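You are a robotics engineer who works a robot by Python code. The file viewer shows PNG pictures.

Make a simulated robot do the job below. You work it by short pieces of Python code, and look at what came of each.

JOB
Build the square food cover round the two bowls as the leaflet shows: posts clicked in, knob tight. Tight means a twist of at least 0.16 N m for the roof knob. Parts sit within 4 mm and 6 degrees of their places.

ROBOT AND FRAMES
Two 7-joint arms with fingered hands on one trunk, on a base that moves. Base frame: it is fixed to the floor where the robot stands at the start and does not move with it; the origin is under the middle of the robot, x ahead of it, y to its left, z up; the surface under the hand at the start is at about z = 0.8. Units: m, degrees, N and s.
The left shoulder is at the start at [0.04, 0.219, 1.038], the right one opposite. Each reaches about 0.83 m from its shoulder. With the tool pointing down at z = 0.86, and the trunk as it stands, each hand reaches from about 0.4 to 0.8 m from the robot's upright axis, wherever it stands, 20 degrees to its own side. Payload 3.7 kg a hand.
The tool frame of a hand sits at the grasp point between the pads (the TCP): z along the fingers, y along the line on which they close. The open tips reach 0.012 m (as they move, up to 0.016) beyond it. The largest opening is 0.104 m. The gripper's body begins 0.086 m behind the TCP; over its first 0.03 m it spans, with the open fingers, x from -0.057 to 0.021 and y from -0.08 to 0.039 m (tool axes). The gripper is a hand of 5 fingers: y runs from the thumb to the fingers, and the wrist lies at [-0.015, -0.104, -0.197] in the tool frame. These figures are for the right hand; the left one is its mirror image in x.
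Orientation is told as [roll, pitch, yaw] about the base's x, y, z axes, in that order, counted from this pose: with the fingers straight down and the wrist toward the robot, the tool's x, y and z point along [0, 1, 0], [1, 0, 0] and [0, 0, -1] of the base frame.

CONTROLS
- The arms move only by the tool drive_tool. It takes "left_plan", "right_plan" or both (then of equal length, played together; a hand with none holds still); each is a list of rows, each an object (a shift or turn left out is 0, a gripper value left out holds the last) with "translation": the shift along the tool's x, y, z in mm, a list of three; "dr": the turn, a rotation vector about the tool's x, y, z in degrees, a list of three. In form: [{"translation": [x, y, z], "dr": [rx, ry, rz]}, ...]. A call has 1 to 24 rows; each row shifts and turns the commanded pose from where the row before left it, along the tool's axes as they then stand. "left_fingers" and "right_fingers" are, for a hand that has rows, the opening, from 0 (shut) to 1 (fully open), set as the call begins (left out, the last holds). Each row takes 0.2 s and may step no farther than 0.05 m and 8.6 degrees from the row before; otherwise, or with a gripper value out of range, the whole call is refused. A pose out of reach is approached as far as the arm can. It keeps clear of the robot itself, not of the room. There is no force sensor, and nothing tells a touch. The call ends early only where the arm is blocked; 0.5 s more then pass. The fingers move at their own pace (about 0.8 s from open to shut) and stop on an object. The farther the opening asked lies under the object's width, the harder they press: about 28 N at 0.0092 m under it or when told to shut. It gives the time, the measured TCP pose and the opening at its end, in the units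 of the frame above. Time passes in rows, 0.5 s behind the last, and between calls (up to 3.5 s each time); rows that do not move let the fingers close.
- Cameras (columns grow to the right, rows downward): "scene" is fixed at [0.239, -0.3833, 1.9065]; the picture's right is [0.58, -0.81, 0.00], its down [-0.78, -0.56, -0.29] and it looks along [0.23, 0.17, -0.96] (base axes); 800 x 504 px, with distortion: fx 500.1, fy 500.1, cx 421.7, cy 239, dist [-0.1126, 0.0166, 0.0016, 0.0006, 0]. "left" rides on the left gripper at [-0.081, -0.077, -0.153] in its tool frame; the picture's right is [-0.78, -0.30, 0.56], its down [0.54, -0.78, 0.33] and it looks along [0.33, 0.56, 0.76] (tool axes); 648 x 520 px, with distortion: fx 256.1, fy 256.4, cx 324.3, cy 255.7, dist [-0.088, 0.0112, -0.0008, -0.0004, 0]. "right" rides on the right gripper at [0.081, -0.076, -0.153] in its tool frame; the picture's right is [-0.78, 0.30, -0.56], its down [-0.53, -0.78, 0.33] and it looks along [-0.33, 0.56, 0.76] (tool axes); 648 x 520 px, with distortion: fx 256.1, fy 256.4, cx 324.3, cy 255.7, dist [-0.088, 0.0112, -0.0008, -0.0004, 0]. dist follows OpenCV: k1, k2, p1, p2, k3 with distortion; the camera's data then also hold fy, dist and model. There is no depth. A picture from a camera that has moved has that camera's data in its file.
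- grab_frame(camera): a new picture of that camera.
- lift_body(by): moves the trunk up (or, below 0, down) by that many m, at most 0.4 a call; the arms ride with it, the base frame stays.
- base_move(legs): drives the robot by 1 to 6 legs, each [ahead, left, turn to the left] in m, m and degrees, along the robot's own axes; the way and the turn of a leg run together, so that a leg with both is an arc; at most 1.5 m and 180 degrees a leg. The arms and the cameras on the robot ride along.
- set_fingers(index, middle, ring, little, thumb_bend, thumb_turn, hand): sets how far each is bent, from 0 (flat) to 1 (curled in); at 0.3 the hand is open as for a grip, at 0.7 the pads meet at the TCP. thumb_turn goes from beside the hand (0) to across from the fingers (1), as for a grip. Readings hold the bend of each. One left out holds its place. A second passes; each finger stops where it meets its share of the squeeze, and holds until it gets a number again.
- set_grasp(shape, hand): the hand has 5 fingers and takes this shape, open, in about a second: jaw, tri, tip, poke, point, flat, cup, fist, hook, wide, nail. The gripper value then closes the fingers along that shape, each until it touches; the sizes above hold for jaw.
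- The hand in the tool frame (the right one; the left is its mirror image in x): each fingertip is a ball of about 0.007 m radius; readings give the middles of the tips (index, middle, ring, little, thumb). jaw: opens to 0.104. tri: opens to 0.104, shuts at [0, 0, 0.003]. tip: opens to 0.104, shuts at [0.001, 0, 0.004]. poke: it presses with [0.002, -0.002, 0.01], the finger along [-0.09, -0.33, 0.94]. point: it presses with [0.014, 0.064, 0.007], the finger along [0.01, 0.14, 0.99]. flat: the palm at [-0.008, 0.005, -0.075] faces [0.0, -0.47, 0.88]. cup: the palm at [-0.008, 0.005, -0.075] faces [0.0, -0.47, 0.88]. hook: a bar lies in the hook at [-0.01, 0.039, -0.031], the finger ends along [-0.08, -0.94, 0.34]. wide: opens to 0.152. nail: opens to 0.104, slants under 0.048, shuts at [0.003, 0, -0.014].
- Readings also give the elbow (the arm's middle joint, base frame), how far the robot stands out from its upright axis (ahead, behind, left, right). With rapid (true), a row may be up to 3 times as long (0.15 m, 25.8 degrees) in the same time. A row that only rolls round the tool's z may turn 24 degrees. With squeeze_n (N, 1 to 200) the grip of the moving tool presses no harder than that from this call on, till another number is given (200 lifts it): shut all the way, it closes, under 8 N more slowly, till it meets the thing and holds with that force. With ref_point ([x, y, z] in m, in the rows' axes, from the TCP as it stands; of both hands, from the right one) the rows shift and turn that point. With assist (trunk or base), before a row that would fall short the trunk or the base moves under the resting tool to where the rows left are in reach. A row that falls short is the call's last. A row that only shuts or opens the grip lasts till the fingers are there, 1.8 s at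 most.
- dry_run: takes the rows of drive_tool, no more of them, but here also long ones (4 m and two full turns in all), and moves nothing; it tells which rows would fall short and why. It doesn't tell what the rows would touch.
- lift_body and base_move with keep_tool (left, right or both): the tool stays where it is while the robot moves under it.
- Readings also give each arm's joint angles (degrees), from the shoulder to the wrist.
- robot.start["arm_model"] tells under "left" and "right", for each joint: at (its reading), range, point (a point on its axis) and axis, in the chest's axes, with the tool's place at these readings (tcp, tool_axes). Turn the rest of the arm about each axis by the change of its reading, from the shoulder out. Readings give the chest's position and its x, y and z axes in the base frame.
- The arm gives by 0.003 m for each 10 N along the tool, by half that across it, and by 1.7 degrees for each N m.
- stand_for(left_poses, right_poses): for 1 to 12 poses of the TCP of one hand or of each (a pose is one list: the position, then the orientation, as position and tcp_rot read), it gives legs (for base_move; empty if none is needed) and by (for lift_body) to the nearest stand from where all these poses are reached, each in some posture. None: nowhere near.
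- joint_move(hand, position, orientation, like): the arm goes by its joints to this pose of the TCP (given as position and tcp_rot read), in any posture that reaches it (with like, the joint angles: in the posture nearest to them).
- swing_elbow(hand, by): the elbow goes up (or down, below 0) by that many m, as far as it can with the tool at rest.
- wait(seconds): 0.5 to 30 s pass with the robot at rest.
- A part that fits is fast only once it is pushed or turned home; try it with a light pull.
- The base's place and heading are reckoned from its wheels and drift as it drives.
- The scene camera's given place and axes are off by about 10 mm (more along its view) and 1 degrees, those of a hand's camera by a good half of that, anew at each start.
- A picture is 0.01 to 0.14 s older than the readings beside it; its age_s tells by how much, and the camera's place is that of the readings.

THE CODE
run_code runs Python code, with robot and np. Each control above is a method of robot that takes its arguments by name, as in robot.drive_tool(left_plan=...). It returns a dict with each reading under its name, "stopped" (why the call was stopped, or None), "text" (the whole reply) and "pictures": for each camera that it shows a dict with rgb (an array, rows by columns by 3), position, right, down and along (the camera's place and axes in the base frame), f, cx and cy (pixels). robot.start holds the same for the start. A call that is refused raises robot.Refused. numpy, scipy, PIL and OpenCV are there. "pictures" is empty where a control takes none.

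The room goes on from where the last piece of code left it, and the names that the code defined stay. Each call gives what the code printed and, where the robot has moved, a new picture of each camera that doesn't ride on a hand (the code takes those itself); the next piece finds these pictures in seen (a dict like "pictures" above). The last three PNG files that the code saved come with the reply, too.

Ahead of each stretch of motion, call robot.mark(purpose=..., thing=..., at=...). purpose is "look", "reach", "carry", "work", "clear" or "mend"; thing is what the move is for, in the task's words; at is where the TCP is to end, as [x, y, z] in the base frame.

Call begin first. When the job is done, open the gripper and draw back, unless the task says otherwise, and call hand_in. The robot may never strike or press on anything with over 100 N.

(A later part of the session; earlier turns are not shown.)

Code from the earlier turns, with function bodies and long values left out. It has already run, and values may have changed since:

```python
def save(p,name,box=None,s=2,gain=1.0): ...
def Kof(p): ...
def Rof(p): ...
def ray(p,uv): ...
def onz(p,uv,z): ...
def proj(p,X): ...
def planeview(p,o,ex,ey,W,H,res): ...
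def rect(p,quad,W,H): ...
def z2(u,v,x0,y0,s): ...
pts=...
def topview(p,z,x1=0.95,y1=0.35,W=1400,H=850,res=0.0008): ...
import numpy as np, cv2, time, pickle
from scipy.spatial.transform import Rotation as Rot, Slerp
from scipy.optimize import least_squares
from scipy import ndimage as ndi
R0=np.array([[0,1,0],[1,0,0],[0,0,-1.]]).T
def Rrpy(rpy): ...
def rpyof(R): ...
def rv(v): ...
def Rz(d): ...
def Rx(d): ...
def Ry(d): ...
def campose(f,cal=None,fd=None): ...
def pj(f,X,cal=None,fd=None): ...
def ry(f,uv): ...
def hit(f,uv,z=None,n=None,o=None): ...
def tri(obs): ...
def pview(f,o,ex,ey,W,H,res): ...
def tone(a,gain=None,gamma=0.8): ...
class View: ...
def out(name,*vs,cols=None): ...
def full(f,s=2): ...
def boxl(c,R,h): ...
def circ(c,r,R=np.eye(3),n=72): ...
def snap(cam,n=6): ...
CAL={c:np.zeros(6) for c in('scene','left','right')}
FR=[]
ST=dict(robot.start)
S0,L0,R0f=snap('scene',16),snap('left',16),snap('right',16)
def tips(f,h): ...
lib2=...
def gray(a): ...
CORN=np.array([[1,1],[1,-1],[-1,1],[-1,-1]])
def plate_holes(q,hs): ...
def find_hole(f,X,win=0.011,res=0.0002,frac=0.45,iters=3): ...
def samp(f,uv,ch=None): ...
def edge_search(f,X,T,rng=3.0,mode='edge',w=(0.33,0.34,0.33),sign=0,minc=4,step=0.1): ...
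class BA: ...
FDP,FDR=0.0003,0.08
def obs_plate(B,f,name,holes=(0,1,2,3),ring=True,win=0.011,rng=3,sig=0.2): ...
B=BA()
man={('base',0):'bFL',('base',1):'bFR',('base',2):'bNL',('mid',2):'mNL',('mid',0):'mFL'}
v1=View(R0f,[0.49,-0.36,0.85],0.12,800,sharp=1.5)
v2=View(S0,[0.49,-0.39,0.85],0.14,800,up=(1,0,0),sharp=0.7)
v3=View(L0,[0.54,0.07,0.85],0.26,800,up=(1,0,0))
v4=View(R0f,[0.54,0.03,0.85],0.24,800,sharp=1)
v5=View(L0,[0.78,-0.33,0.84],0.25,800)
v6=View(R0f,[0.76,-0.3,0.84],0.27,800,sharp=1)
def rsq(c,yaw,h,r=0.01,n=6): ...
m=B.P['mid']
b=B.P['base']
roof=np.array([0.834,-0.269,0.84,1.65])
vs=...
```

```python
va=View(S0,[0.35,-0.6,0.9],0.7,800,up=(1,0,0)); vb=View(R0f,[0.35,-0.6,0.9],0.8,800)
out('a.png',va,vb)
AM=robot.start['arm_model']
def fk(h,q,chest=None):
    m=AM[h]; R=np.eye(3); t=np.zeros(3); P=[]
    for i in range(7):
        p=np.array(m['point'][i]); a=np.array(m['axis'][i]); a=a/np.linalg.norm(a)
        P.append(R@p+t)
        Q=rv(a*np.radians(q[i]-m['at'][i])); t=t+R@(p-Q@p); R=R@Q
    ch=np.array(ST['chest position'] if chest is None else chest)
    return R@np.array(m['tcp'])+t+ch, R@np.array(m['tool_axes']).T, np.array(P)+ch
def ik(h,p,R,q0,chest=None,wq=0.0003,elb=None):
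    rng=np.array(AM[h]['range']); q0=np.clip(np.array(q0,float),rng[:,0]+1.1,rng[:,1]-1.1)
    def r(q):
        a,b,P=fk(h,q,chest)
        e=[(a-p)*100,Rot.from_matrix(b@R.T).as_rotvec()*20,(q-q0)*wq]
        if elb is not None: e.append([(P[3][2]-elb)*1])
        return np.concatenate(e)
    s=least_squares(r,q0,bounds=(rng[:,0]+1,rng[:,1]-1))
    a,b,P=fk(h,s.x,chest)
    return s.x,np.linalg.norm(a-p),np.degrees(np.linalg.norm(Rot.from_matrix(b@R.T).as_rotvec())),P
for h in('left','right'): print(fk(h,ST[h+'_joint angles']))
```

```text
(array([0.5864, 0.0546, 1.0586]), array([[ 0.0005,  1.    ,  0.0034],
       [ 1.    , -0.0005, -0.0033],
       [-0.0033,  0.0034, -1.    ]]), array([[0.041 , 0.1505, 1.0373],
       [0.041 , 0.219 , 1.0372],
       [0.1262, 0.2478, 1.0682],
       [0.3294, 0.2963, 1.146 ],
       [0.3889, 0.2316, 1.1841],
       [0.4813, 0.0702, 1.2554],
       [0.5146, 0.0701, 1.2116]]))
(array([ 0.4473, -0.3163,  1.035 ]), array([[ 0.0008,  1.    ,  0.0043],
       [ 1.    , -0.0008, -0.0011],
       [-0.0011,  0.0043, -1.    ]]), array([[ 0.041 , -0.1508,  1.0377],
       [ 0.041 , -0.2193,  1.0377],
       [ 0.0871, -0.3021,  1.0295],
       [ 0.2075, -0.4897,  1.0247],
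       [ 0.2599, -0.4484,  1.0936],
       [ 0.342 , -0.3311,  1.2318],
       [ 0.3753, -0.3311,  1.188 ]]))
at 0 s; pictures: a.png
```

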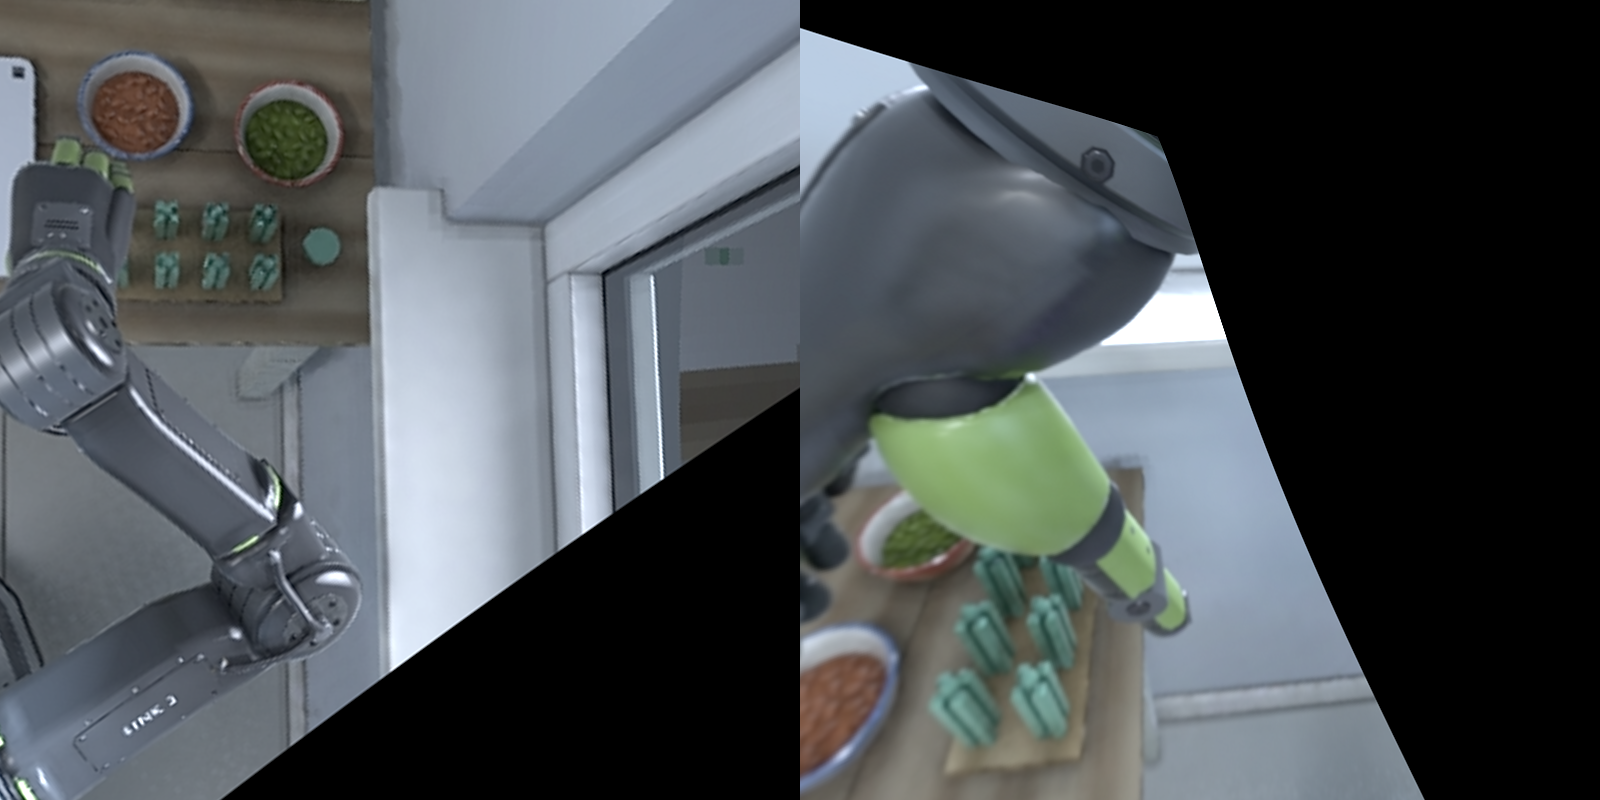

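```python
def linetri(obs):
    N=[];d=[]
    for f,uv in obs:
        o,r=ry(f,uv); n=np.cross(r[0],r[1]); n/=np.linalg.norm(n); N.append(n); d.append(n@o)
    N=np.array(N); d=np.array(d); dirv=np.cross(N[0],N[1]); dirv/=np.linalg.norm(dirv)
    return [np.linalg.solve(np.vstack([N,[1,0,0]]),np.r_[d,x]) for x in(0.2,0.5)]
print('sill top edge',linetri([(S0,[va.uv(379,200),va.uv(390,660)]),(R0f,[vb.uv(1110-800,346),vb.uv(1222-800,340)])]))
print('sill low edge',linetri([(S0,[va.uv(370,200),va.uv(380,660)]),(R0f,[vb.uv(1060-800,376),vb.uv(1230-800,372)])]))
print('wall foot', hit(S0,[va.uv(300,400),va.uv(305,720)],0.08), hit(S0,[va.uv(370,60),va.uv(370,170)],0.8085))
print('table edge',hit(S0,[va.uv(140,345),va.uv(360,345)],0.8085))
print('sill corner',[hit(S0,va.uv(378,190),z) for z in(0.95,1.0,1.05)], [hit(S0,[va.uv(443,190),va.uv(447,220),va.uv(545,228)],z) for z in(1.0,)])
print('robot base front',hit(S0,[(358,365),(330,318),(270,298)],0.2))
```

```text
sill top edge [array([ 0.2   , -0.571 ,  0.9886]), array([ 0.5   , -0.5639,  0.9855])]
sill low edge [array([ 0.2   , -0.5706,  0.951 ]), array([ 0.5   , -0.5611,  0.9619])]
wall foot [[ 0.4356 -0.6203  0.08  ]
 [-0.0522 -0.6323  0.08  ]] [[ 0.6939 -0.59    0.8085]
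 [ 0.5834 -0.5903  0.8085]]
table edge [[ 0.405  -0.3766  0.8085]
 [ 0.4117 -0.5811  0.8085]]
sill corner [array([ 0.5224, -0.57  ,  0.95  ]), array([ 0.5077, -0.5601,  1.    ]), array([ 0.4929, -0.5501,  1.05  ])] [array([[ 0.511 , -0.6137,  1.    ],
       [ 0.4863, -0.617 ,  1.    ],
       [ 0.4843, -0.7003,  1.    ]])]
robot base front [[ 0.1716 -0.1816  0.2   ]
 [ 0.2421 -0.0094  0.2   ]
 [ 0.1752  0.2041  0.2   ]]
at 0 s; pictures: none, as the robot has not moved
```

```python
def swivel_set(h,p,R,chest,n=36):
    """all postures for a pose: list of (margin deg, elbow, q)"""
    m=AM[h]; rng=np.array(m['range']); sols=[]
    q=np.array(m['at']); 
    seeds=[q]
    for dz in np.linspace(-0.25,0.25,11):
        qq,e,er,P=ik(h,p,R,q,chest,wq=0.0002,elb=chest[2]+dz)
        if e<0.001 and er<0.4: sols.append((float(np.min(np.minimum(qq-rng[:,0],rng[:,1]-qq))),P[3],qq))
    return sols
def palmup(alpha,yaw): 
    R=np.array([[0,-1,0],[0,0,-1],[1,0,0.]]).T
    return Rz(yaw)@Ry(alpha)@R
keys={'postA':([0.465,-0.352,0.88],Rrpy([0,0,2])),'postH':([0.515,-0.487,0.88],Rrpy([0,0,2])),'hFL':([0.645,-0.09,0.885],Rrpy([0,0,2])),'hNL':([0.47,-0.095,0.885],Rrpy([0,0,2])),
'hNLup':([0.47,-0.095,1.0],Rrpy([0,0,2])),'rack7':([0.535,0.2,0.87],Rrpy([0,0,92])),'wR':([0.558,-0.266,0.88],Rrpy([0,0,92])),'wRup':([0.558,-0.266,1.05],Rrpy([0,0,92])),
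'doorup':([0.471,-0.18,1.05],Rrpy([0,0,2])),'mid':([0.745,-0.48,0.85],palmup(8,-20)),'midput':([0.465,-0.18,0.92],palmup(8,-20)),'stud':([0.833,-0.268,0.865],Rrpy([0,0,-20])),'knob':([0.5,-0.53,0.835],Rrpy([0,0,-70])),'knob1':([0.558,-0.18,1.03],Rrpy([0,0,90])),'knob2':([0.558,-0.18,1.03],Rrpy([0,0,-80]))}
t0=time.time()
for dx,dy,dz in[(0,0,0.13),(0.07,0,0.13),(0.11,0,0.13)]:
    ch=np.array([0.003+dx,-0.0015+dy,1.037+dz]); print('---',dx,dy,dz)
    for k,(p,R) in keys.items():
        s=swivel_set('right',np.array(p),R,ch)
        if s:
            b_=max(s,key=lambda t:t[0]); cl=min(np.hypot(max(0,t[1][1]+0.57),max(0,t[1][2]-0.987,0.955-t[1][2])) for t in s)
            print(k,len(s),'margin %.0f'%b_[0],'elbow',b_[1].round(2),b_[2].round(0),'min sill %.3f'%cl)
        else: print(k,'none')
    print(time.time()-t0)
    if time.time()-t0>60: break
```

```text
--- 0 0 0.13
postA 11 margin 30 elbow [ 0.11 -0.52  1.12] [  48.   77.  -61.  114. -127.   54. -137.] min sill 0.083
postH 11 margin 1 elbow [ 0.13 -0.52  1.16] [  90.   77. -108.   85.  -94.   36. -171.] min sill 0.162
hFL 11 margin 39 elbow [ 0.35 -0.31  1.17] [  91.   20. -108.   71. -118.   52. -115.] min sill 0.272
hNL 11 margin 27 elbow [ 0.31 -0.39  1.17] [  91.   36. -108.  117. -136.   72.  -88.] min sill 0.190
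hNLup 11 margin 25 elbow [ 0.3  -0.4   1.17] [  89.   38.  -83.  119. -124.   88. -102.] min sill 0.216
rack7 none
wR none
wRup none
doorup 11 margin 23 elbow [ 0.25 -0.46  1.17] [  88.   52.  -71.  121. -116.   90. -117.] min sill 0.178
mid none
midput none
stud none
knob 11 margin 29 elbow [ 0.18 -0.5   1.12] [  68.   66.  -85.   83. -135.   76.  -82.] min sill 0.102
knob1 none
knob2 11 margin 17 elbow [ 0.32 -0.27  1.31] [ 120.   12. -130.   75.  -80.   93.  -50.] min sill 0.357
30.252875804901123
--- 0.07 0 0.13
postA 11 margin 16 elbow [ 0.1  -0.5   1.02] [ -10.   61.    7.  128. -133.   71. -151.] min sill 0.077
postH 11 margin 5 elbow [ 0.13 -0.54  1.16] [  85.   90. -102.  100. -101.   37. -167.] min sill 0.124
hFL 11 margin 36 elbow [ 0.4  -0.35  1.17] [  91.   28. -107.   92. -128.   60. -103.] min sill 0.230
hNL 11 margin 13 elbow [ 0.35 -0.41  1.07] [  66.   40.  -84.  131. -147.   92.  -94.] min sill 0.176
hNLup 11 margin 10 elbow [ 0.37 -0.4   1.12] [  77.   37.  -70.  134. -127.  104.  -97.] min sill 0.209
rack7 none
wR none
wRup none
doorup 11 margin 8 elbow [ 0.32 -0.46  1.12] [  72.   51.  -50.  136. -117.  105. -113.] min sill 0.163
mid none
midput none
stud none
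knob 11 margin 28 elbow [ 0.2  -0.52  1.16] [  93.   77. -119.   99. -133.   71.  -71.] min sill 0.081
knob1 none
knob2 11 margin 15 elbow [ 0.38 -0.32  1.32] [ 121.   21. -121.   95.  -84.  100.  -37.] min sill 0.354
78.12724304199219
at 0 s; pictures: none, as the robot has not moved
```

```python
lib3=r'''
def rot(a,t):
    K=np.array([[0,-a[2],a[1]],[a[2],0,-a[0]],[-a[1],a[0],0]]); return np.eye(3)+np.sin(t)*K+(1-np.cos(t))*K@K
def nrm(a): a=np.array(a,float); return a/np.linalg.norm(a)
def sp1(a,p,q):
    p=p-a*(a@p); q=q-a*(a@q); return np.arctan2(a@np.cross(p,q),p@q)
def euler3(a1,a2,a3,R):
    p=a3; q=R@a3; c=a1@a2
    al=(c*(a2@p)-a1@q)/(c*c-1); be=(c*(a1@q)-a2@p)/(c*c-1); x=np.cross(a1,a2)
    g2=(1-al*al-be*be-2*al*be*c)/(x@x)
    if g2<0: return []
    o=[]
    for g in(np.sqrt(g2),-np.sqrt(g2)):
        z=al*a1+be*a2+g*x; t2=sp1(a2,p,z); t1=sp1(a1,z,q)
        Q=(rot(a1,t1)@rot(a2,t2)).T@R; t3=sp1(a3,a2,Q@a2); o.append(np.array([t1,t2,t3]))
    return o
def allik(h,p,R,chest=None,step=10,psis=None):
    m=AM[h]; A=[nrm(a) for a in m['axis']]; Pt=np.array(m['point']); at=np.array(m['at']); rng=np.array(m['range'])
    ch=np.array(ST['chest position'] if chest is None else chest)
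    Sh,E,W=Pt[1],Pt[3],Pt[5]; Rt=np.array(m['tool_axes']).T; u_,s_,v_=np.linalg.svd(Rt); Rt=u_@v_
    Rtot=R@Rt.T; Wd=np.array(p)-ch+Rtot@(W-np.array(m['tcp'])); D=np.linalg.norm(Wd-Sh)
    ts=np.radians(np.linspace(rng[3,0],rng[3,1],72)-at[3]); ds=np.array([np.linalg.norm(E+rot(A[3],t)@(W-E)-Sh) for t in ts])
    k=np.argmax(ds)
    if D>ds[k] or D<ds[-1]: return []
    t4=np.interp(D,ds[k:][::-1],ts[k:][::-1]); R4=rot(A[3],t4); w=nrm(E+R4@(W-E)-Sh); wd=nrm(Wd-Sh)
    e=nrm((E-Sh)-w*(w@(E-Sh))); dn=nrm(np.array([0,0,-1.])+wd*wd[2]); sd=np.cross(wd,dn)*(1 if h=='right' else -1)
    outl=[]
    for psi in (np.arange(-60,181,step) if psis is None else psis):
        ed=dn*np.cos(np.radians(psi))+sd*np.sin(np.radians(psi))
        Rs=np.array([wd,ed,np.cross(wd,ed)]).T@np.array([w,e,np.cross(w,e)])
        for ta in euler3(A[0],A[1],A[2],Rs):
            qa=at[:3]+np.degrees(ta); qa=(qa-rng[:3].mean(1)+180)%360-180+rng[:3].mean(1)
            if np.any(qa<rng[:3,0]) or np.any(qa>rng[:3,1]): continue
            for tb in euler3(A[4],A[5],A[6],(Rs@R4).T@Rtot):
                qb=(at[4:]+np.degrees(tb)+180)%360-180
                q=np.r_[qa,at[3]+np.degrees(t4),qb]; mg=float(np.min(np.minimum(q-rng[:,0],rng[:,1]-q)))
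                if mg>0: outl.append((mg,psi,Sh+Rs@(E-Sh)+ch,q))
    return outl
def showik(h,k,p,R,ch=None):
    s=allik(h,np.array(p),R,ch); t=k+': '
    for sg in(1,-1):
        ss=[x for x in s if np.sign(x[3][5])==sg]
        if ss:
            b_=max(ss,key=lambda t:t[0]); t+='[%+d] psi %d..%d best m%.0f psi%d q%s  '%(sg,min(x[1] for x in ss),max(x[1] for x in ss),b_[0],b_[1],b_[3].round(0).astype(int).tolist())
    print(t)
'''
open('lib3.py','w').write(lib3); exec(lib3)
s=allik('right',ST['right_position'],Rrpy(ST['right_tcp_rot']))
for x in s:
    if x[3][5]>0: print(round(x[0]),x[1],x[2].round(3),x[3].round(0))
keys['rack1-']=([0.535,0.003,0.87],Rrpy([0,0,-88])); keys['wR-']=([0.558,-0.266,0.88],Rrpy([0,0,-88])); keys['door180']=([0.471,-0.18,0.89],Rrpy([0,0,-178]));keys['door180up']=([0.471,-0.18,1.04],Rrpy([0,0,-178]))
keys['rack3-']=([0.535,0.07,0.94],Rrpy([0,0,-88])); keys['rack7-']=([0.535,0.2,0.94],Rrpy([0,0,-88]))
lk={'r1-':([0.535,0.003,0.87],Rrpy([0,0,-88])),'r8-':([0.535,0.235,0.94],Rrpy([0,0,-88])),'r3+':([0.535,0.07,0.94],Rrpy([0,0,92])),'r7+':([0.535,0.2,0.94],Rrpy([0,0,92])),'r1+':([0.535,0.003,0.94],Rrpy([0,0,92])),
'wL-':([0.558,-0.093,0.95],Rrpy([0,0,-88])),'wR-':([0.558,-0.266,0.89],Rrpy([0,0,-88])),'wL+':([0.558,-0.093,0.95],Rrpy([0,0,92])),'wR+':([0.558,-0.266,0.95],Rrpy([0,0,92])),'back':([0.645,-0.18,0.89],Rrpy([0,0,2])),'door':([0.471,-0.18,0.95],Rrpy([0,0,2]))}
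for dx,dy,dz in[(0,0,0.12),(0.08,0,0.12)]:
    ch=np.array([0.003+dx,-0.0015+dy,1.037+dz]); print('---',dx,dy,dz)
    for k,(p,R) in keys.items(): showik('right',k,p,R,ch)
    for k,(p,R) in lk.items(): showik('left','L '+k,p,R,ch)
```

```text
12 -60 [ 0.194 -0.498  1.04 ] [  85.   64.  -44.  112. -103.  103. -141.]
4 -50 [ 0.219 -0.481  1.01 ] [  75.   57.  -29.  112. -109.  111. -143.]
5 150 [ 0.151 -0.132  1.323] [162. -18. 140. 112.  65.  47. 112.]
--- 0 0 0.12
postA: [+1] psi -60..150 best m17 psi-60 q[14, 57, -10, 115, -133, 75, -155]  [-1] psi -60..150 best m29 psi-60 q[14, 57, -10, 115, 47, -75, 25]  
postH: [+1] psi -40..160 best m25 psi120 q[101, 2, 119, 86, 117, 64, 77]  [-1] psi -60..160 best m49 psi-60 q[24, 60, -10, 86, 62, -66, -1]  
hFL: [+1] psi -60..-40 best m19 psi-60 q[65, 18, -61, 72, -145, 73, -136]  [-1] psi -60..20 best m41 psi-60 q[65, 18, -61, 72, 35, -73, 44]  
hNL: [+1] psi -60..-40 best m13 psi-60 q[51, 32, -60, 118, -151, 94, -117]  [-1] psi -60..20 best m21 psi-60 q[51, 32, -60, 118, 29, -94, 63]  
hNLup: [+1] psi -60..-50 best m8 psi-60 q[66, 30, -54, 119, -136, 107, -117]  [-1] psi -60..-50 best m8 psi-60 q[66, 30, -54, 119, 44, -107, 63]  
rack7: 
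wR: [+1] psi -60..140 best m24 psi-60 q[64, 37, -50, 54, -84, 91, 99]  [-1] psi -60..140 best m24 psi-60 q[64, 37, -50, 54, 96, -91, -81]  
wRup: [+1] psi -60..150 best m12 psi-60 q[85, 38, -56, 53, -75, 103, 109]  [-1] psi -60..150 best m12 psi-60 q[85, 38, -56, 53, 105, -103, -70]  
doorup: [+1] psi -60..-50 best m10 psi-60 q[69, 43, -45, 120, -124, 105, -125]  [-1] psi -60..-50 best m10 psi-60 q[69, 43, -45, 120, 56, -105, 55]  
mid: [+1] psi -60..140 best m27 psi110 q[78, 4, 115, 33, 102, 26, -36]  [-1] psi -60..140 best m27 psi110 q[78, 4, 115, 33, -78, -26, 144]  
midput: [+1] psi -20..20 best m14 psi0 q[8, -4, -24, 128, 150, 100, 28]  [-1] psi -60..20 best m15 psi0 q[8, -4, -24, 128, -30, -100, -152]  
stud: 
knob: [+1] psi -60..150 best m16 psi20 q[38, 4, 38, 84, 143, 83, -156]  [-1] psi -60..140 best m29 psi10 q[34, 10, 31, 84, -31, -86, 30]  
knob1: [+1] psi -60..140 best m21 psi-60 q[80, 33, -55, 63, -78, 94, 122]  [-1] psi -60..140 best m21 psi-60 q[80, 33, -55, 63, 102, -94, -58]  
knob2: 
rack1-: 
wR-: [+1] psi 10..30 best m7 psi20 q[45, -16, 12, 75, 119, 106, -114]  [-1] psi 10..30 best m7 psi20 q[45, -16, 12, 75, -61, -106, 66]  
door180: 
door180up: 
rack3-: 
rack7-: 
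L r1-: [+1] psi -60..20 best m39 psi-60 q[64, 17, -62, 69, -94, 72, 133]  [-1] psi -60..20 best m40 psi-60 q[64, 17, -62, 69, 86, -72, -47]  
L r8-: [+1] psi -60..140 best m25 psi-60 q[65, 41, -49, 71, -82, 90, 116]  [-1] psi -60..140 best m25 psi-60 q[65, 41, -49, 71, 98, -90, -64]  
L r3+: 
L r7+: 
L r1+: 
L wL-: [+1] psi -60..0 best m23 psi-60 q[77, 0, -63, 51, -92, 75, 136]  [-1] psi -60..0 best m23 psi-60 q[77, 0, -63, 51, 88, -75, -44]  
L wR-: 
L wL+: 
L wR+: 
L back: 
L door: [+1] psi -60..-50 best m6 psi-60 q[71, -17, -71, 76, -153, 103, -103]  [-1] psi -60..-40 best m6 psi-60 q[71, -17, -71, 76, 27, -103, 77]  
--- 0.08 0 0.12
postA: [+1] psi -60..150 best m14 psi-60 q[-11, 56, 13, 130, -133, 77, -155]  [-1] psi -60..150 best m14 psi-60 q[-11, 56, 13, 130, 47, -77, 25]  
postH: [+1] psi -40..180 best m26 psi120 q[104, 3, 118, 102, 119, 72, 63]  [-1] psi -60..180 best m42 psi-60 q[-5, 60, 18, 102, 62, -69, 0]  
hFL: [+1] psi -60..-40 best m16 psi-60 q[58, 26, -60, 95, -148, 84, -126]  [-1] psi -60..20 best m31 psi-60 q[58, 26, -60, 95, 32, -84, 54]  
hNL: [+1] psi -60..-50 best m10 psi-60 q[47, 35, -63, 134, -154, 103, -108]  [-1] psi -60..20 best m10 psi-60 q[47, 35, -63, 134, 26, -103, 72]  
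hNLup: 
rack7: [+1] psi -60..-10 best m15 psi-60 q[67, -8, -71, 62, -102, 65, 149]  [-1] psi -60..-10 best m15 psi-60 q[67, -8, -71, 62, 78, -65, -31]  
wR: [+1] psi -60..140 best m25 psi-60 q[49, 48, -39, 82, -84, 90, 111]  [-1] psi -60..140 best m25 psi-60 q[49, 48, -39, 82, 96, -90, -69]  
wRup: [+1] psi -60..150 best m15 psi-60 q[75, 51, -48, 82, -71, 100, 123]  [-1] psi -60..150 best m15 psi-60 q[75, 51, -48, 82, 109, -100, -57]  
doorup: [+1] psi -60..-60 best m2 psi-60 q[67, 46, -41, 137, -118, 113, -115]  [-1] psi -60..-60 best m2 psi-60 q[67, 46, -41, 137, 62, -113, 65]  
mid: [+1] psi -60..140 best m17 psi120 q[88, -6, 125, 69, 134, 32, -83]  [-1] psi -60..140 best m30 psi-60 q[41, 44, -37, 69, 29, -52, -142]  
midput: [+1] psi -10..20 best m2 psi-10 q[3, 8, -37, 142, 149, 111, 41]  [-1] psi -10..20 best m2 psi-10 q[3, 8, -37, 142, -31, -111, -139]  
stud: 
knob: [+1] psi -60..140 best m16 psi120 q[99, -7, 125, 102, 120, 24, 133]  [-1] psi -60..150 best m24 psi20 q[29, 1, 43, 102, -33, -87, 15]  
knob1: [+1] psi -60..140 best m22 psi-60 q[72, 44, -49, 89, -76, 93, 135]  [-1] psi -60..140 best m22 psi-60 q[72, 44, -49, 89, 104, -93, -45]  
knob2: 
rack1-: 
wR-: [+1] psi 20..20 best m3 psi20 q[32, -19, 7, 98, 116, 112, -124]  [-1] psi 20..20 best m3 psi20 q[32, -19, 7, 98, -64, -112, 56]  
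door180: 
door180up: 
rack3-: 
rack7-: 
L r1-: [+1] psi -60..10 best m28 psi-40 q[46, 17, -42, 93, -112, 86, 144]  [-1] psi -60..10 best m43 psi-60 q[57, 25, -61, 93, 80, -72, -32]  
L r8-: [+1] psi -60..140 best m26 psi-60 q[52, 51, -39, 95, -81, 89, 127]  [-1] psi -60..140 best m26 psi-60 q[52, 51, -39, 95, 99, -89, -53]  
L r3+: 
L r7+: 
L r1+: 
L wL-: [+1] psi -60..0 best m21 psi-40 q[61, 2, -46, 80, -113, 88, 151]  [-1] psi -60..0 best m32 psi-60 q[71, 9, -63, 80, 82, -75, -25]  
L wR-: 
L wL+: 
L wR+: 
L back: [+1] psi -60..-50 best m2 psi-60 q[71, -21, -72, 47, -154, 80, -113]  [-1] psi -60..-50 best m2 psi-60 q[71, -21, -72, 47, 26, -80, 67]  
L door: [+1] psi -60..-60 best m1 psi-60 q[68, -17, -75, 90, -152, 114, -93]  [-1] psi -60..-60 best m1 psi-60 q[68, -17, -75, 90, 28, -114, 87]
at 0 s; pictures: none, as the robot has not moved
```

```python
lib3=lib3.replace("(1 if h=='right' else -1)","(-1 if h=='right' else 1)").replace("np.arange(-60,181,step)","np.arange(0,181,step)")
open('lib3.py','w').write(lib3); exec(lib3)
def showik(h,k,p,R,ch=None,sgs=(-1,)):
    s=allik(h,np.array(p),R,ch); t=k+': '
    for sg in sgs:
        ss=[x for x in s if np.sign(x[3][5])==sg and x[3][2]<100]
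        if ss:
            b_=max(ss,key=lambda t:t[0]); t+='[%+d] psi %d..%d best m%.0f psi%d q%s  '%(sg,min(x[1] for x in ss),max(x[1] for x in ss),b_[0],b_[1],b_[3].round(0).astype(int).tolist())
    print(t)
for k in['rack1-','wR-','door180','door180up','rack3-','rack7-']: keys.pop(k)
keys['rack5']=([0.535,0.135,0.87],Rrpy([0,0,92])); keys['rack8']=([0.535,0.235,0.87],Rrpy([0,0,92]))
keys['stud']=([0.833,-0.268,0.865],Rrpy([0,-20,0]))
keys['midput']=([0.465,-0.18,0.92],palmup(8,0)); keys['midput30']=([0.465,-0.18,0.92],palmup(8,30)); keys['midputR']=([0.558,-0.275,0.92],palmup(8,90));keys['midputR70']=([0.558,-0.275,0.92],palmup(8,70))
for dx,dy,dz in[(0,0,0.12),(0.05,0.04,0.12),(0.08,0,0.12),(0.06,0.06,0.0)]:
    ch=np.array([0.003+dx,-0.0015+dy,1.037+dz]); print('---',dx,dy,dz)
    for k,(p,R) in keys.items(): showik('right',k,p,R,ch)
```

```text
--- 0 0 0.12
postA: [-1] psi 0..160 best m29 psi50 q[13, 49, -3, 115, 44, -81, 19]  
postH: [-1] psi 0..170 best m58 psi80 q[37, 72, -37, 86, 73, -53, 5]  
hFL: [-1] psi 0..140 best m45 psi90 q[82, 22, -92, 72, 54, -61, 58]  
hNL: [-1] psi 0..140 best m26 psi80 q[71, 38, -83, 118, 38, -84, 78]  
hNLup: [-1] psi 50..150 best m25 psi90 q[94, 38, -87, 119, 60, -86, 80]  
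rack7: [-1] psi 70..100 best m1 psi80 q[79, -22, -86, 18, 111, -62, -61]  
wR: [-1] psi 10..130 best m37 psi90 q[80, 41, -87, 54, 123, -78, -86]  
wRup: [-1] psi 40..120 best m25 psi90 q[101, 41, -93, 53, 131, -90, -77]  
doorup: [-1] psi 50..130 best m24 psi80 q[90, 52, -72, 120, 66, -90, 63]  
mid: [-1] psi 20..140 best m31 psi110 q[76, 33, -106, 33, 75, -27, -141]  
midput: [-1] psi 0..130 best m9 psi10 q[6, 8, -17, 135, -5, -96, -162]  
stud: 
knob: [-1] psi 0..160 best m40 psi100 q[76, 67, -95, 84, 48, -75, 99]  
knob1: [-1] psi 30..120 best m35 psi90 q[98, 37, -91, 63, 127, -80, -65]  
knob2: [-1] psi 100..150 best m19 psi130 q[120, 13, -127, 75, 98, -96, 129]  
rack5: [-1] psi 0..130 best m19 psi90 q[82, -4, -94, 46, 115, -56, -53]  
rack8: 
midput30: [-1] psi 0..140 best m12 psi0 q[6, 1, 8, 132, 26, -99, 155]  
midputR: [-1] psi 20..120 best m33 psi90 q[74, 50, -83, 52, 131, -81, 85]  
midputR70: [-1] psi 0..160 best m48 psi80 q[57, 60, -60, 76, 116, -65, 112]  
--- 0.05 0.04 0.12
postA: [-1] psi 0..160 best m24 psi40 q[0, 41, 18, 120, 45, -87, 6]  
postH: [-1] psi 0..180 best m55 psi80 q[5, 76, -5, 89, 77, -53, -2]  
hFL: [-1] psi 0..140 best m51 psi90 q[82, 34, -92, 89, 50, -64, 64]  
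hNL: [-1] psi 0..130 best m14 psi50 q[35, 35, -45, 130, 24, -101, 55]  
hNLup: [-1] psi 60..140 best m12 psi80 q[83, 47, -73, 132, 57, -95, 77]  
rack7: [-1] psi 10..130 best m22 psi80 q[77, -1, -86, 61, 98, -56, -37]  
wR: [-1] psi 30..130 best m38 psi90 q[77, 54, -84, 68, 122, -77, -84]  
wRup: [-1] psi 50..120 best m26 psi90 q[104, 53, -96, 68, 132, -89, -75]  
doorup: [-1] psi 50..140 best m13 psi70 q[74, 59, -51, 131, 66, -98, 59]  
mid: [-1] psi 30..140 best m41 psi110 q[77, 47, -106, 52, 62, -27, -129]  
midput: 
stud: [-1] psi 0..140 best m25 psi0 q[63, 9, 5, 27, 15, -34, -18]  
knob: [-1] psi 0..170 best m43 psi100 q[67, 77, -86, 90, 46, -72, 96]  
knob1: [-1] psi 40..120 best m36 psi90 q[100, 50, -93, 78, 128, -78, -63]  
knob2: [-1] psi 110..140 best m17 psi130 q[126, 22, -130, 93, 98, -94, 136]  
rack5: [-1] psi 0..130 best m33 psi90 q[81, 10, -94, 72, 106, -51, -39]  
rack8: [-1] psi 20..130 best m15 psi80 q[77, -8, -87, 53, 99, -56, -39]  
midput30: [-1] psi 0..160 best m4 psi0 q[0, 0, 20, 140, 34, -104, 149]  
midputR: [-1] psi 30..120 best m33 psi90 q[69, 61, -78, 63, 129, -82, 85]  
midputR70: [-1] psi 10..170 best m47 psi80 q[42, 68, -45, 84, 116, -68, 110]  
--- 0.08 0 0.12
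postA: [-1] psi 0..160 best m14 psi30 q[-1, 31, 21, 130, 38, -96, 4]  
postH: [-1] psi 0..180 best m42 psi60 q[-5, 60, 18, 102, 62, -69, 0]  
hFL: [-1] psi 0..140 best m46 psi90 q[82, 31, -93, 95, 47, -69, 72]  
hNL: [-1] psi 0..140 best m10 psi60 q[47, 35, -63, 134, 26, -103, 72]  
hNLup: [-1] psi 70..150 best m9 psi80 q[84, 38, -74, 135, 57, -103, 87]  
rack7: [-1] psi 10..130 best m17 psi80 q[77, -6, -87, 62, 94, -54, -30]  
wR: [-1] psi 30..130 best m44 psi90 q[76, 57, -84, 82, 119, -71, -75]  
wRup: [-1] psi 40..120 best m32 psi90 q[105, 57, -96, 82, 131, -83, -67]  
doorup: [-1] psi 60..140 best m7 psi70 q[77, 53, -53, 137, 67, -105, 70]  
mid: [-1] psi 20..130 best m54 psi100 q[71, 54, -93, 69, 43, -38, -116]  
midput: 
stud: [-1] psi 0..140 best m49 psi60 q[61, 27, -54, 51, 34, -36, 28]  
knob: [-1] psi 0..170 best m38 psi100 q[63, 80, -83, 102, 43, -77, 104]  
knob1: [-1] psi 30..120 best m38 psi90 q[100, 51, -92, 89, 126, -73, -54]  
knob2: [-1] psi 110..150 best m19 psi130 q[127, 19, -127, 97, 102, -96, 143]  
rack5: [-1] psi 0..130 best m29 psi80 q[76, 6, -86, 75, 93, -55, -29]  
rack8: [-1] psi 30..130 best m10 psi80 q[77, -13, -88, 53, 96, -54, -33]  
midput30: 
midputR: [-1] psi 30..160 best m37 psi90 q[65, 66, -75, 79, 127, -74, 92]  
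midputR70: [-1] psi 20..170 best m47 psi80 q[32, 70, -37, 97, 111, -63, 118]  
--- 0.06 0.06 0.0
postA: [-1] psi 30..150 best m23 psi60 q[1, 69, 23, 121, 69, -85, 20]  
postH: [-1] psi 0..170 best m53 psi90 q[4, 94, -1, 88, 96, -56, -5]  
hFL: [-1] psi 0..140 best m45 psi100 q[104, 38, -102, 94, 69, -66, 61]  
hNL: [-1] psi 60..130 best m9 psi70 q[70, 47, -57, 135, 55, -103, 71]  
hNLup: [-1] psi 70..140 best m18 psi90 q[114, 50, -82, 126, 83, -92, 73]  
rack7: [-1] psi 10..160 best m27 psi90 q[93, 4, -88, 71, 109, -60, -30]  
wR: [-1] psi 40..120 best m29 psi90 q[96, 57, -93, 70, 129, -86, -79]  
wRup: [-1] psi 60..120 best m15 psi100 q[126, 46, -116, 55, 147, -100, -79]  
doorup: [-1] psi 60..130 best m24 psi90 q[137, 63, -101, 120, 94, -85, 55]  
mid: [-1] psi 30..160 best m33 psi100 q[89, 57, -101, 63, 67, -41, -139]  
midput: 
stud: [-1] psi 0..140 best m42 psi30 q[68, 22, -24, 44, 32, -51, -1]  
knob: [-1] psi 0..170 best m34 psi120 q[-28, 113, 7, 94, 69, -64, 94]  
knob1: [-1] psi 50..120 best m25 psi90 q[116, 47, -98, 70, 136, -90, -61]  
knob2: [-1] psi 120..150 best m12 psi130 q[139, 24, -129, 87, 104, -103, 123]  
rack5: [-1] psi 0..130 best m39 psi90 q[93, 16, -89, 80, 111, -60, -32]  
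rack8: [-1] psi 20..160 best m21 psi90 q[93, -2, -88, 64, 109, -60, -30]  
midput30: 
midputR: [-1] psi 50..160 best m25 psi90 q[93, 66, -92, 66, 136, -90, 91]  
midputR70: [-1] psi 30..160 best m38 psi80 q[67, 76, -59, 86, 124, -77, 116]
at 0 s; pictures: none, as the robot has not moved
```

```python
lib4=r'''
def hand_spheres(h):
    S=[]
    def cap(a,b,r,n):
        for t in np.linspace(0,1,n): S.append(list(np.array(a)*(1-t)+np.array(b)*t)+[r])
    S.append([-0.015,-0.104,-0.197,0.062])
    cap([-0.015,-0.07,-0.15],[-0.017,-0.005,-0.09],0.042,3)
    cap([-0.017,0.015,-0.065],[-0.017,0.05,-0.015],0.032,3)
    cap([0,-0.04,-0.09],[0,-0.06,0.0],0.016,4)
    S.append([0.084,-0.082,-0.163,0.032]); cap([0.08,-0.09,-0.175],[0.02,-0.07,-0.15],0.015,3)
    S=np.array(S)
    if h=='left': S[:,0]*=-1
    return S
def arm_spheres(h,p,R,E=None,ch=None):
    S=hand_spheres(h); W=np.c_[np.array(p)+S[:,:3]@R.T,S[:,3]]
    if E is not None:
        w=W[0,:3]; sh=np.array(ST['chest position'] if ch is None else ch)+AM[h]['point'][1]
        ex=[list(E*(1-t)+w*t)+[0.05] for t in(0.25,0.5,0.75)]+[list(E)+[0.06]]+[list(E*0.6+sh*0.4)+[0.055]]
        W=np.vstack([W,ex])
    return W
def sdist(A,Bs): return (np.linalg.norm(A[:,None,:3]-Bs[None,:,:3],axis=2)-A[:,None,3]-Bs[None,:,3]).min()
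def boxd(A,lo,hi): return (np.linalg.norm(np.maximum(0,np.maximum(np.array(lo)-A[:,:3],A[:,:3]-np.array(hi))),axis=1)-A[:,3]).min()
'''
open('lib4.py','w').write(lib4); exec(lib4)
ch=np.array([0.053,0.0385,1.157])
sw=[]
kk=dict(keys); kk.pop('midput'); kk.pop('midput30')
for y in np.linspace(-0.1,0.235,7):
    for z in(0.87,0.96): kk['r%.2f%.2f'%(y,z)]=([0.535,y,z],Rrpy([0,0,92]))
kk['x']=([0.558,-0.093,1.05],Rrpy([0,0,92])); kk['y']=([0.5,-0.093,1.05],Rrpy([0,0,45]))
for k,(p,R) in kk.items():
    for x in allik('right',np.array(p),R,ch,psis=[50,80,110]):
        if x[3][5]<0 and x[3][2]<100: sw.append(arm_spheres('right',p,R,x[2],ch))
sw=np.vstack(sw); print(sw.shape)
maskL=np.zeros((520,648),np.uint8)
cv2.fillPoly(maskL,[np.array([(0,325),(60,300),(150,240),(210,200),(260,205),(325,235),(322,268),(270,295),(310,345),(370,390),(368,425),(330,425),(220,385),(140,480),(135,520),(0,520)])],1)
Rc=R0.T@L0['Rn'].T; pc=R0.T@(L0['pn']-L0['tp'])
tow=np.array([[0.558+a,-0.18+b_,z] for a in(-0.1,0,0.1) for b_ in(-0.1,0,0.1) for z in(0.82,0.92,1.02)]+[[0.5,-0.36,0.88],[0.75,-0.48,0.84]])
rs=np.random.RandomState(0); C=[]
t0=time.time()
while time.time()-t0<40:
    rpy=rs.uniform([-90,-60,-120],[90,60,30]); R=Rrpy(rpy); cam=rs.uniform([0.25,0.0,0.92],[0.42,0.3,1.15]); p=cam-R@pc
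    f=dict(L0,pn=cam,Rn=(R@Rc).T,fd=None); u=pj(f,tow)
    if u.min()<15 or u[:,0].max()>633 or u[:,1].max()>505: continue
    if maskL[u[:,1].astype(int),u[:,0].astype(int)].any(): continue
    A=arm_spheres('left',p,R)
    if sdist(A,sw)<0.025 or boxd(A,[0.385,-1,0.7],[1,1,0.81])<0.03 or boxd(A,[0.45,-0.02,0.8],[0.63,0.26,0.96])<0.03 or boxd(A,[-0.1,-0.12,0.7],[0.19,0.2,1.3])<0.03: continue
    s=[x for x in allik('left',p,R,ch,psis=[30,50,70,90]) if x[3][5]>0 and x[3][6]<0 and x[0]>8]
    if s: C.append((np.linalg.norm(cam-[0.558,-0.18,0.88]),np.degrees(Rot.from_matrix(R@R0.T).magnitude()),p,rpy,cam,max(s,key=lambda t:t[0])))
print(len(C))
C.sort(key=lambda c:c[0]+c[1]*0.0008)
for c in C[:12]: print(round(c[0],3),round(c[1]),c[2].round(3),c[3].round(0),c[4].round(3),round(c[5][0]),c[5][1],c[5][3].round(0))
```

```text
(2100, 4)
6
0.47 91 [0.348 0.065 0.937] [-89.  35. -12.] [0.367 0.214 1.051] 9 30 [ -11.   26.   -9.  135. -108.   64. -105.]
0.528 62 [0.317 0.129 0.907] [-57.   0. -25.] [0.285 0.235 1.059] 8 30 [ -14.   24.    6.  136. -101.   80. -160.]
0.556 67 [0.334 0.164 0.939] [-59.   0. -34.] [0.322 0.279 1.089] 11 30 [  -2.   27.    9.  127.  -87.   90. -161.]
0.56 73 [0.311 0.154 0.916] [-69.   2. -27.] [0.297 0.286 1.049] 9 30 [ -15.   21.   13.  129.  -87.   84. -163.]
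0.551 86 [0.362 0.174 0.963] [-75.  46.  -0.] [0.396 0.298 1.1  ] 9 30 [ -3.  28.  14. 135. -97.  94. -94.]
0.608 64 [0.309 0.19  0.994] [-51.  -2. -39.] [0.288 0.294 1.149] 9 30 [   3.   32.   17.  135.  -79.   97. -156.]
at 0 s; pictures: none, as the robot has not moved
```

```python
def pick(h,p,R,psi,sg,ch=None):
    return [x for x in allik(h,np.array(p),R,ch,psis=[psi]) if np.sign(x[3][5])==sg and x[3][2]<100][0]
for name,p0,psi0 in[('keep',[0.448,-0.316,1.031],65),('keep',[0.448,-0.316,1.031],85),('ride',[0.498,-0.276,1.151],58)]:
  for p1,psi1 in[([0.465,-0.352,0.97],80),([0.48,-0.34,1.02],90),([0.48,-0.34,1.02],110)]:
    a=pick('right',p0,Rrpy([0,0,0]),psi0,1,ch)[3]; b=pick('right',p1,Rrpy([0,0,2]),psi1,-1,ch)[3]
    T=[fk('right',a+(b-a)*t,ch) for t in np.linspace(0,1,21)]
    Pp=np.array([t[0] for t in T]); d=nrm(Pp[-1]-Pp[0]); s_=np.clip((Pp-Pp[0])@d,0,np.linalg.norm(Pp[-1]-Pp[0])); dev=np.linalg.norm(Pp-Pp[0]-s_[:,None]*d,axis=1)
    A=np.vstack([arm_spheres('right',t[0],t[1],t[2][3],ch) for t in T])
    print(name,a.round(0),b.round(0),'dev %.3f'%dev.max(),'range',Pp.min(0).round(2),Pp.max(0).round(2),'ymin %.3f zmin %.3f'%((A[:,1]-A[:,3]).min(),(A[:,2]-A[:,3]).min()),'sill %.3f'%boxd(A,[-1,-0.7,0.95],[0.51,-0.565,0.99]))
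```

```text
keep [  19.   75.    5.  128. -109.   89. -144.] [-15.  82.  22. 122.  70. -67.  29.] dev 0.279 range [ 0.44 -0.38  0.97] [ 0.58 -0.14  1.29] ymin -0.555 zmin 0.953 sill 0.067
keep [  19.   75.    5.  128. -109.   89. -144.] [-12.  96.  20. 120.  79. -63.  34.] dev 0.290 range [ 0.44 -0.36  1.02] [ 0.59 -0.15  1.29] ymin -0.557 zmin 1.003 sill 0.067
keep [  19.   75.    5.  128. -109.   89. -144.] [ -1. 112.  -2. 120.  87. -45.  36.] dev 0.260 range [ 0.42 -0.34  1.02] [ 0.58 -0.14  1.25] ymin -0.556 zmin 1.003 sill 0.067
keep [  16.   92.   -2.  128. -103.   71. -139.] [-15.  82.  22. 122.  70. -67.  29.] dev 0.266 range [ 0.45 -0.38  0.97] [ 0.58 -0.15  1.27] ymin -0.556 zmin 0.953 sill 0.087
keep [  16.   92.   -2.  128. -103.   71. -139.] [-12.  96.  20. 120.  79. -63.  34.] dev 0.275 range [ 0.45 -0.37  1.02] [ 0.59 -0.15  1.27] ymin -0.556 zmin 1.003 sill 0.139
keep [  16.   92.   -2.  128. -103.   71. -139.] [ -1. 112.  -2. 120.  87. -45.  36.] dev 0.238 range [ 0.44 -0.35  1.02] [ 0.58 -0.16  1.23] ymin -0.556 zmin 1.003 sill 0.139
ride [  82.   63.  -40.  112. -105.  104. -141.] [-15.  82.  22. 122.  70. -67.  29.] dev 0.210 range [ 0.46 -0.38  0.97] [ 0.6  -0.12  1.35] ymin -0.555 zmin 0.953 sill 0.066
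ride [  82.   63.  -40.  112. -105.  104. -141.] [-12.  96.  20. 120.  79. -63.  34.] dev 0.211 range [ 0.46 -0.37  1.02] [ 0.59 -0.14  1.36] ymin -0.556 zmin 1.003 sill 0.087
ride [  82.   63.  -40.  112. -105.  104. -141.] [ -1. 112.  -2. 120.  87. -45.  36.] dev 0.176 range [ 0.45 -0.36  1.02] [ 0.58 -0.15  1.31] ymin -0.556 zmin 1.003 sill 0.101
at 0 s; pictures: none, as the robot has not moved
```

```python
lib5=r'''
def upd(r,show=True):
    global ST
    ST={**ST,**{k:v for k,v in r.items() if k not in('pictures','text')}}
    LOG.append({k:v for k,v in r.items() if k not in('pictures',)})
    if r.get('stopped'): print('STOPPED:',r['stopped'])
    return r
def meas(h): return np.array(ST[h+'_position']),Rrpy(ST[h+'_tcp_rot'])
def resync(*hs):
    for h in hs or('left','right'): CMD[h]=meas(h)
def stat(h='right',tips=True):
    p,R=meas(h); e=(p-CMD[h][0])*1000; er=np.degrees(Rot.from_matrix(R@CMD[h][1].T).as_rotvec())
    print(h,'t=%.1f'%ST['clock'],p,ST[h+'_tcp_rot'],'err mm',e.round(1),'deg',er.round(2),'gap',ST[h+'_finger_gap'],'elb',ST[h+'_elbow'],'q',np.round(ST[h+'_joint angles']).astype(int).tolist(),'chest',ST['chest position'])
    if tips: print('   bend',ST[h+'_bend'],'tips',(np.array(ST[h+'_fingertips'])*1000).round(1).tolist())
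def dense(start,wps,blend=0.03,v=0.04,w=7.5):
    """wps: (p,R[,v]) ; returns dense samples with time in rows"""
    P=[np.array(start[0],float)]; Q=[start[1]]; V=[v]
    for x in wps:
        P.append(np.array(x[0],float)); Q.append(Q[-1] if len(x)<2 or x[1] is None else x[1]); V.append(x[2] if len(x)>2 else v)
    n=len(P)-1; rots=Rot.from_matrix(np.array(Q)); sl=Slerp(np.arange(n+1),rots)
    L=[np.linalg.norm(P[i+1]-P[i]) for i in range(n)]
    s=np.linspace(0,n,200*n+1); X=np.array([np.interp(s,np.arange(n+1),np.array(P)[:,k]) for k in range(3)]).T
    bl=blend if np.ndim(blend) else [blend]*(n-1)
    for i in range(1,n):
        if L[i-1]<1e-6 or L[i]<1e-6 or bl[i-1]<=0: continue
        fa=min(0.5,bl[i-1]/L[i-1]); fb=min(0.5,bl[i-1]/L[i]); A=P[i]+(P[i-1]-P[i])*fa; C=P[i]+(P[i+1]-P[i])*fb
        m=(s>=i-fa)&(s<=i+fb); t=np.where(s[m]<i,0.5*(s[m]-(i-fa))/fa,0.5+0.5*(s[m]-i)/fb)[:,None]
        X[m]=(1-t)**2*A+2*t*(1-t)*P[i]+t*t*C
    RR=sl(s); dp=np.linalg.norm(np.diff(X,axis=0),axis=1); da=np.degrees((RR[:-1].inv()*RR[1:]).magnitude())
    vv=np.array(V)[np.minimum(np.floor(s[:-1]+1e-9).astype(int)+1,n)]
    T=np.r_[0,np.cumsum(np.maximum(dp/vv,da/w)+1e-12)]
    return X,RR,T
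def poses(h,wps,blend=0.03,v=0.04,w=7.5,n=None,start=None):
    X,RR,T=dense(start or CMD[h],wps,blend,v,w)
    N=n or max(1,int(np.ceil(T[-1]+(0.8 if T[-1]>2 else -1e-6))))
    wt=np.ones(N)
    if N>=3: wt[0]=0.65; wt[-1]=0.55
    tt=np.cumsum(wt)/wt.sum()*T[-1]; sl=Slerp(T,RR)
    return [(np.array([np.interp(t,T,X[:,k]) for k in range(3)]),sl(min(t,T[-1])).as_matrix()) for t in tt]
def torows(start,ps):
    p,R=start; rows=[]
    for p2,R2 in ps:
        rows.append({'translation':[round(float(x),3) for x in R.T@(p2-p)*1000],'dr':[round(float(x),4) for x in np.degrees(Rot.from_matrix(R.T@R2).as_rotvec())]}); p,R=p2,R2
    return rows
def dry(h,wps,**k):
    rows=torows(CMD[h],poses(h,wps,**k))
    if len(rows)>24: rows=torows(CMD[h],poses(h,wps,**{**k,'n':24}))
    d=robot.dry_run(**{h+'_plan':rows}); print('dry',len(rows),d['text'].split('\n'+h+' fingertips')[0]); return d
def run(plans,fingers={},**kw):
    N=max(len(v) for v in plans.values())
    plans={h:v+[v[-1]]*(N-len(v)) for h,v in plans.items()}
    chunks=int(np.ceil(N/24)); per=int(np.ceil(N/chunks))
    for c in range(chunks):
        a={}
        for h,v in plans.items():
            a[h+'_plan']=torows(CMD[h],v[c*per:(c+1)*per])
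            if c==0 and fingers.get(h) is not None: a[h+'_fingers']=float(fingers[h])
        r=upd(robot.drive_tool(**a,**kw))
        for h,v in plans.items(): CMD[h]=v[min(N,(c+1)*per)-1]
        if r.get('stopped'):
            print(r['text'][:600]); resync(*plans.keys()); return r
    return r
def go(h,wps,fingers=None,blend=0.03,v=0.04,w=7.5,n=None,pre=0,post=0,**kw):
    ps=poses(h,wps,blend,v,w,n); ps=[CMD[h]]*pre+ps+[ps[-1]]*post
    return run({h:ps},{h:fingers},**kw)
def grip(h,val,**kw): return run({h:[CMD[h]]},{h:val},**kw)
def mark(purpose,thing,at): robot.mark(purpose=purpose,thing=thing,at=[round(float(x),3) for x in at])
'''
open('lib5.py','w').write(lib5); exec(lib5)
LOG=[]; CMD={}; resync()
mark('reach','first post',[0.503,-0.276,1.151])
r=upd(robot.lift_body(by=0.12)); resync(); stat('right',False); stat('left',False); print(ST['robot x, y, heading'],ST['chest axes'])
L1,R1=snap('left'),snap('right')
r=upd(robot.base_move(legs=[[0.052,0.04,0]])); resync(); stat('right',False); stat('left',False); print(ST['robot x, y, heading'],ST['chest axes'])
S2,L2,R2=snap('scene'),snap('left'),snap('right')
out('a.png',full(L2,1.2),full(R2,1.2))
```

```text
right t=2.0 [ 0.448  -0.3174  1.1515] [0.0, 0.2, 0.0] err mm [0. 0. 0.] deg [0. 0. 0.] gap 0.1035 elb [0.2057, -0.4878, 1.1426] q [79, 61, -35, 112, -106, 108, -142] chest [0.0032, -0.0021, 1.1585]
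left t=2.0 [0.5877 0.054  1.1763] [0.1, 0.0, 0.0] err mm [0. 0. 0.] deg [0. 0. 0.] gap 0.1037 elb [0.3284, 0.2975, 1.2654] q [110, 18, -79, 74, -108, 90, -126] chest [0.0032, -0.0021, 1.1585]
[0.0036, 0.0001, -0.2] [[1.0, 0.0, -0.0026], [0.0, 1.0, 0.0013], [0.0026, -0.0013, 1.0]]
right t=3.6 [ 0.5004 -0.277   1.1524] [0.1, 0.3, 0.0] err mm [0. 0. 0.] deg [0. 0. 0.] gap 0.1036 elb [0.2546, -0.4527, 1.1439] q [79, 61, -35, 112, -106, 108, -142] chest [0.0561, 0.0384, 1.1589]
left t=3.6 [0.6401 0.0935 1.1755] [0.0, 0.1, 0.1] err mm [0. 0. 0.] deg [0. 0. 0.] gap 0.1039 elb [0.377, 0.336, 1.2662] q [110, 18, -79, 74, -108, 90, -126] chest [0.0561, 0.0384, 1.1589]
[0.0515, 0.04, -0.4] [[1.0, -0.0001, -0.004], [0.0001, 1.0, 0.0002], [0.004, -0.0002, 1.0]]
at 4 s; pictures: scene, a.png
```

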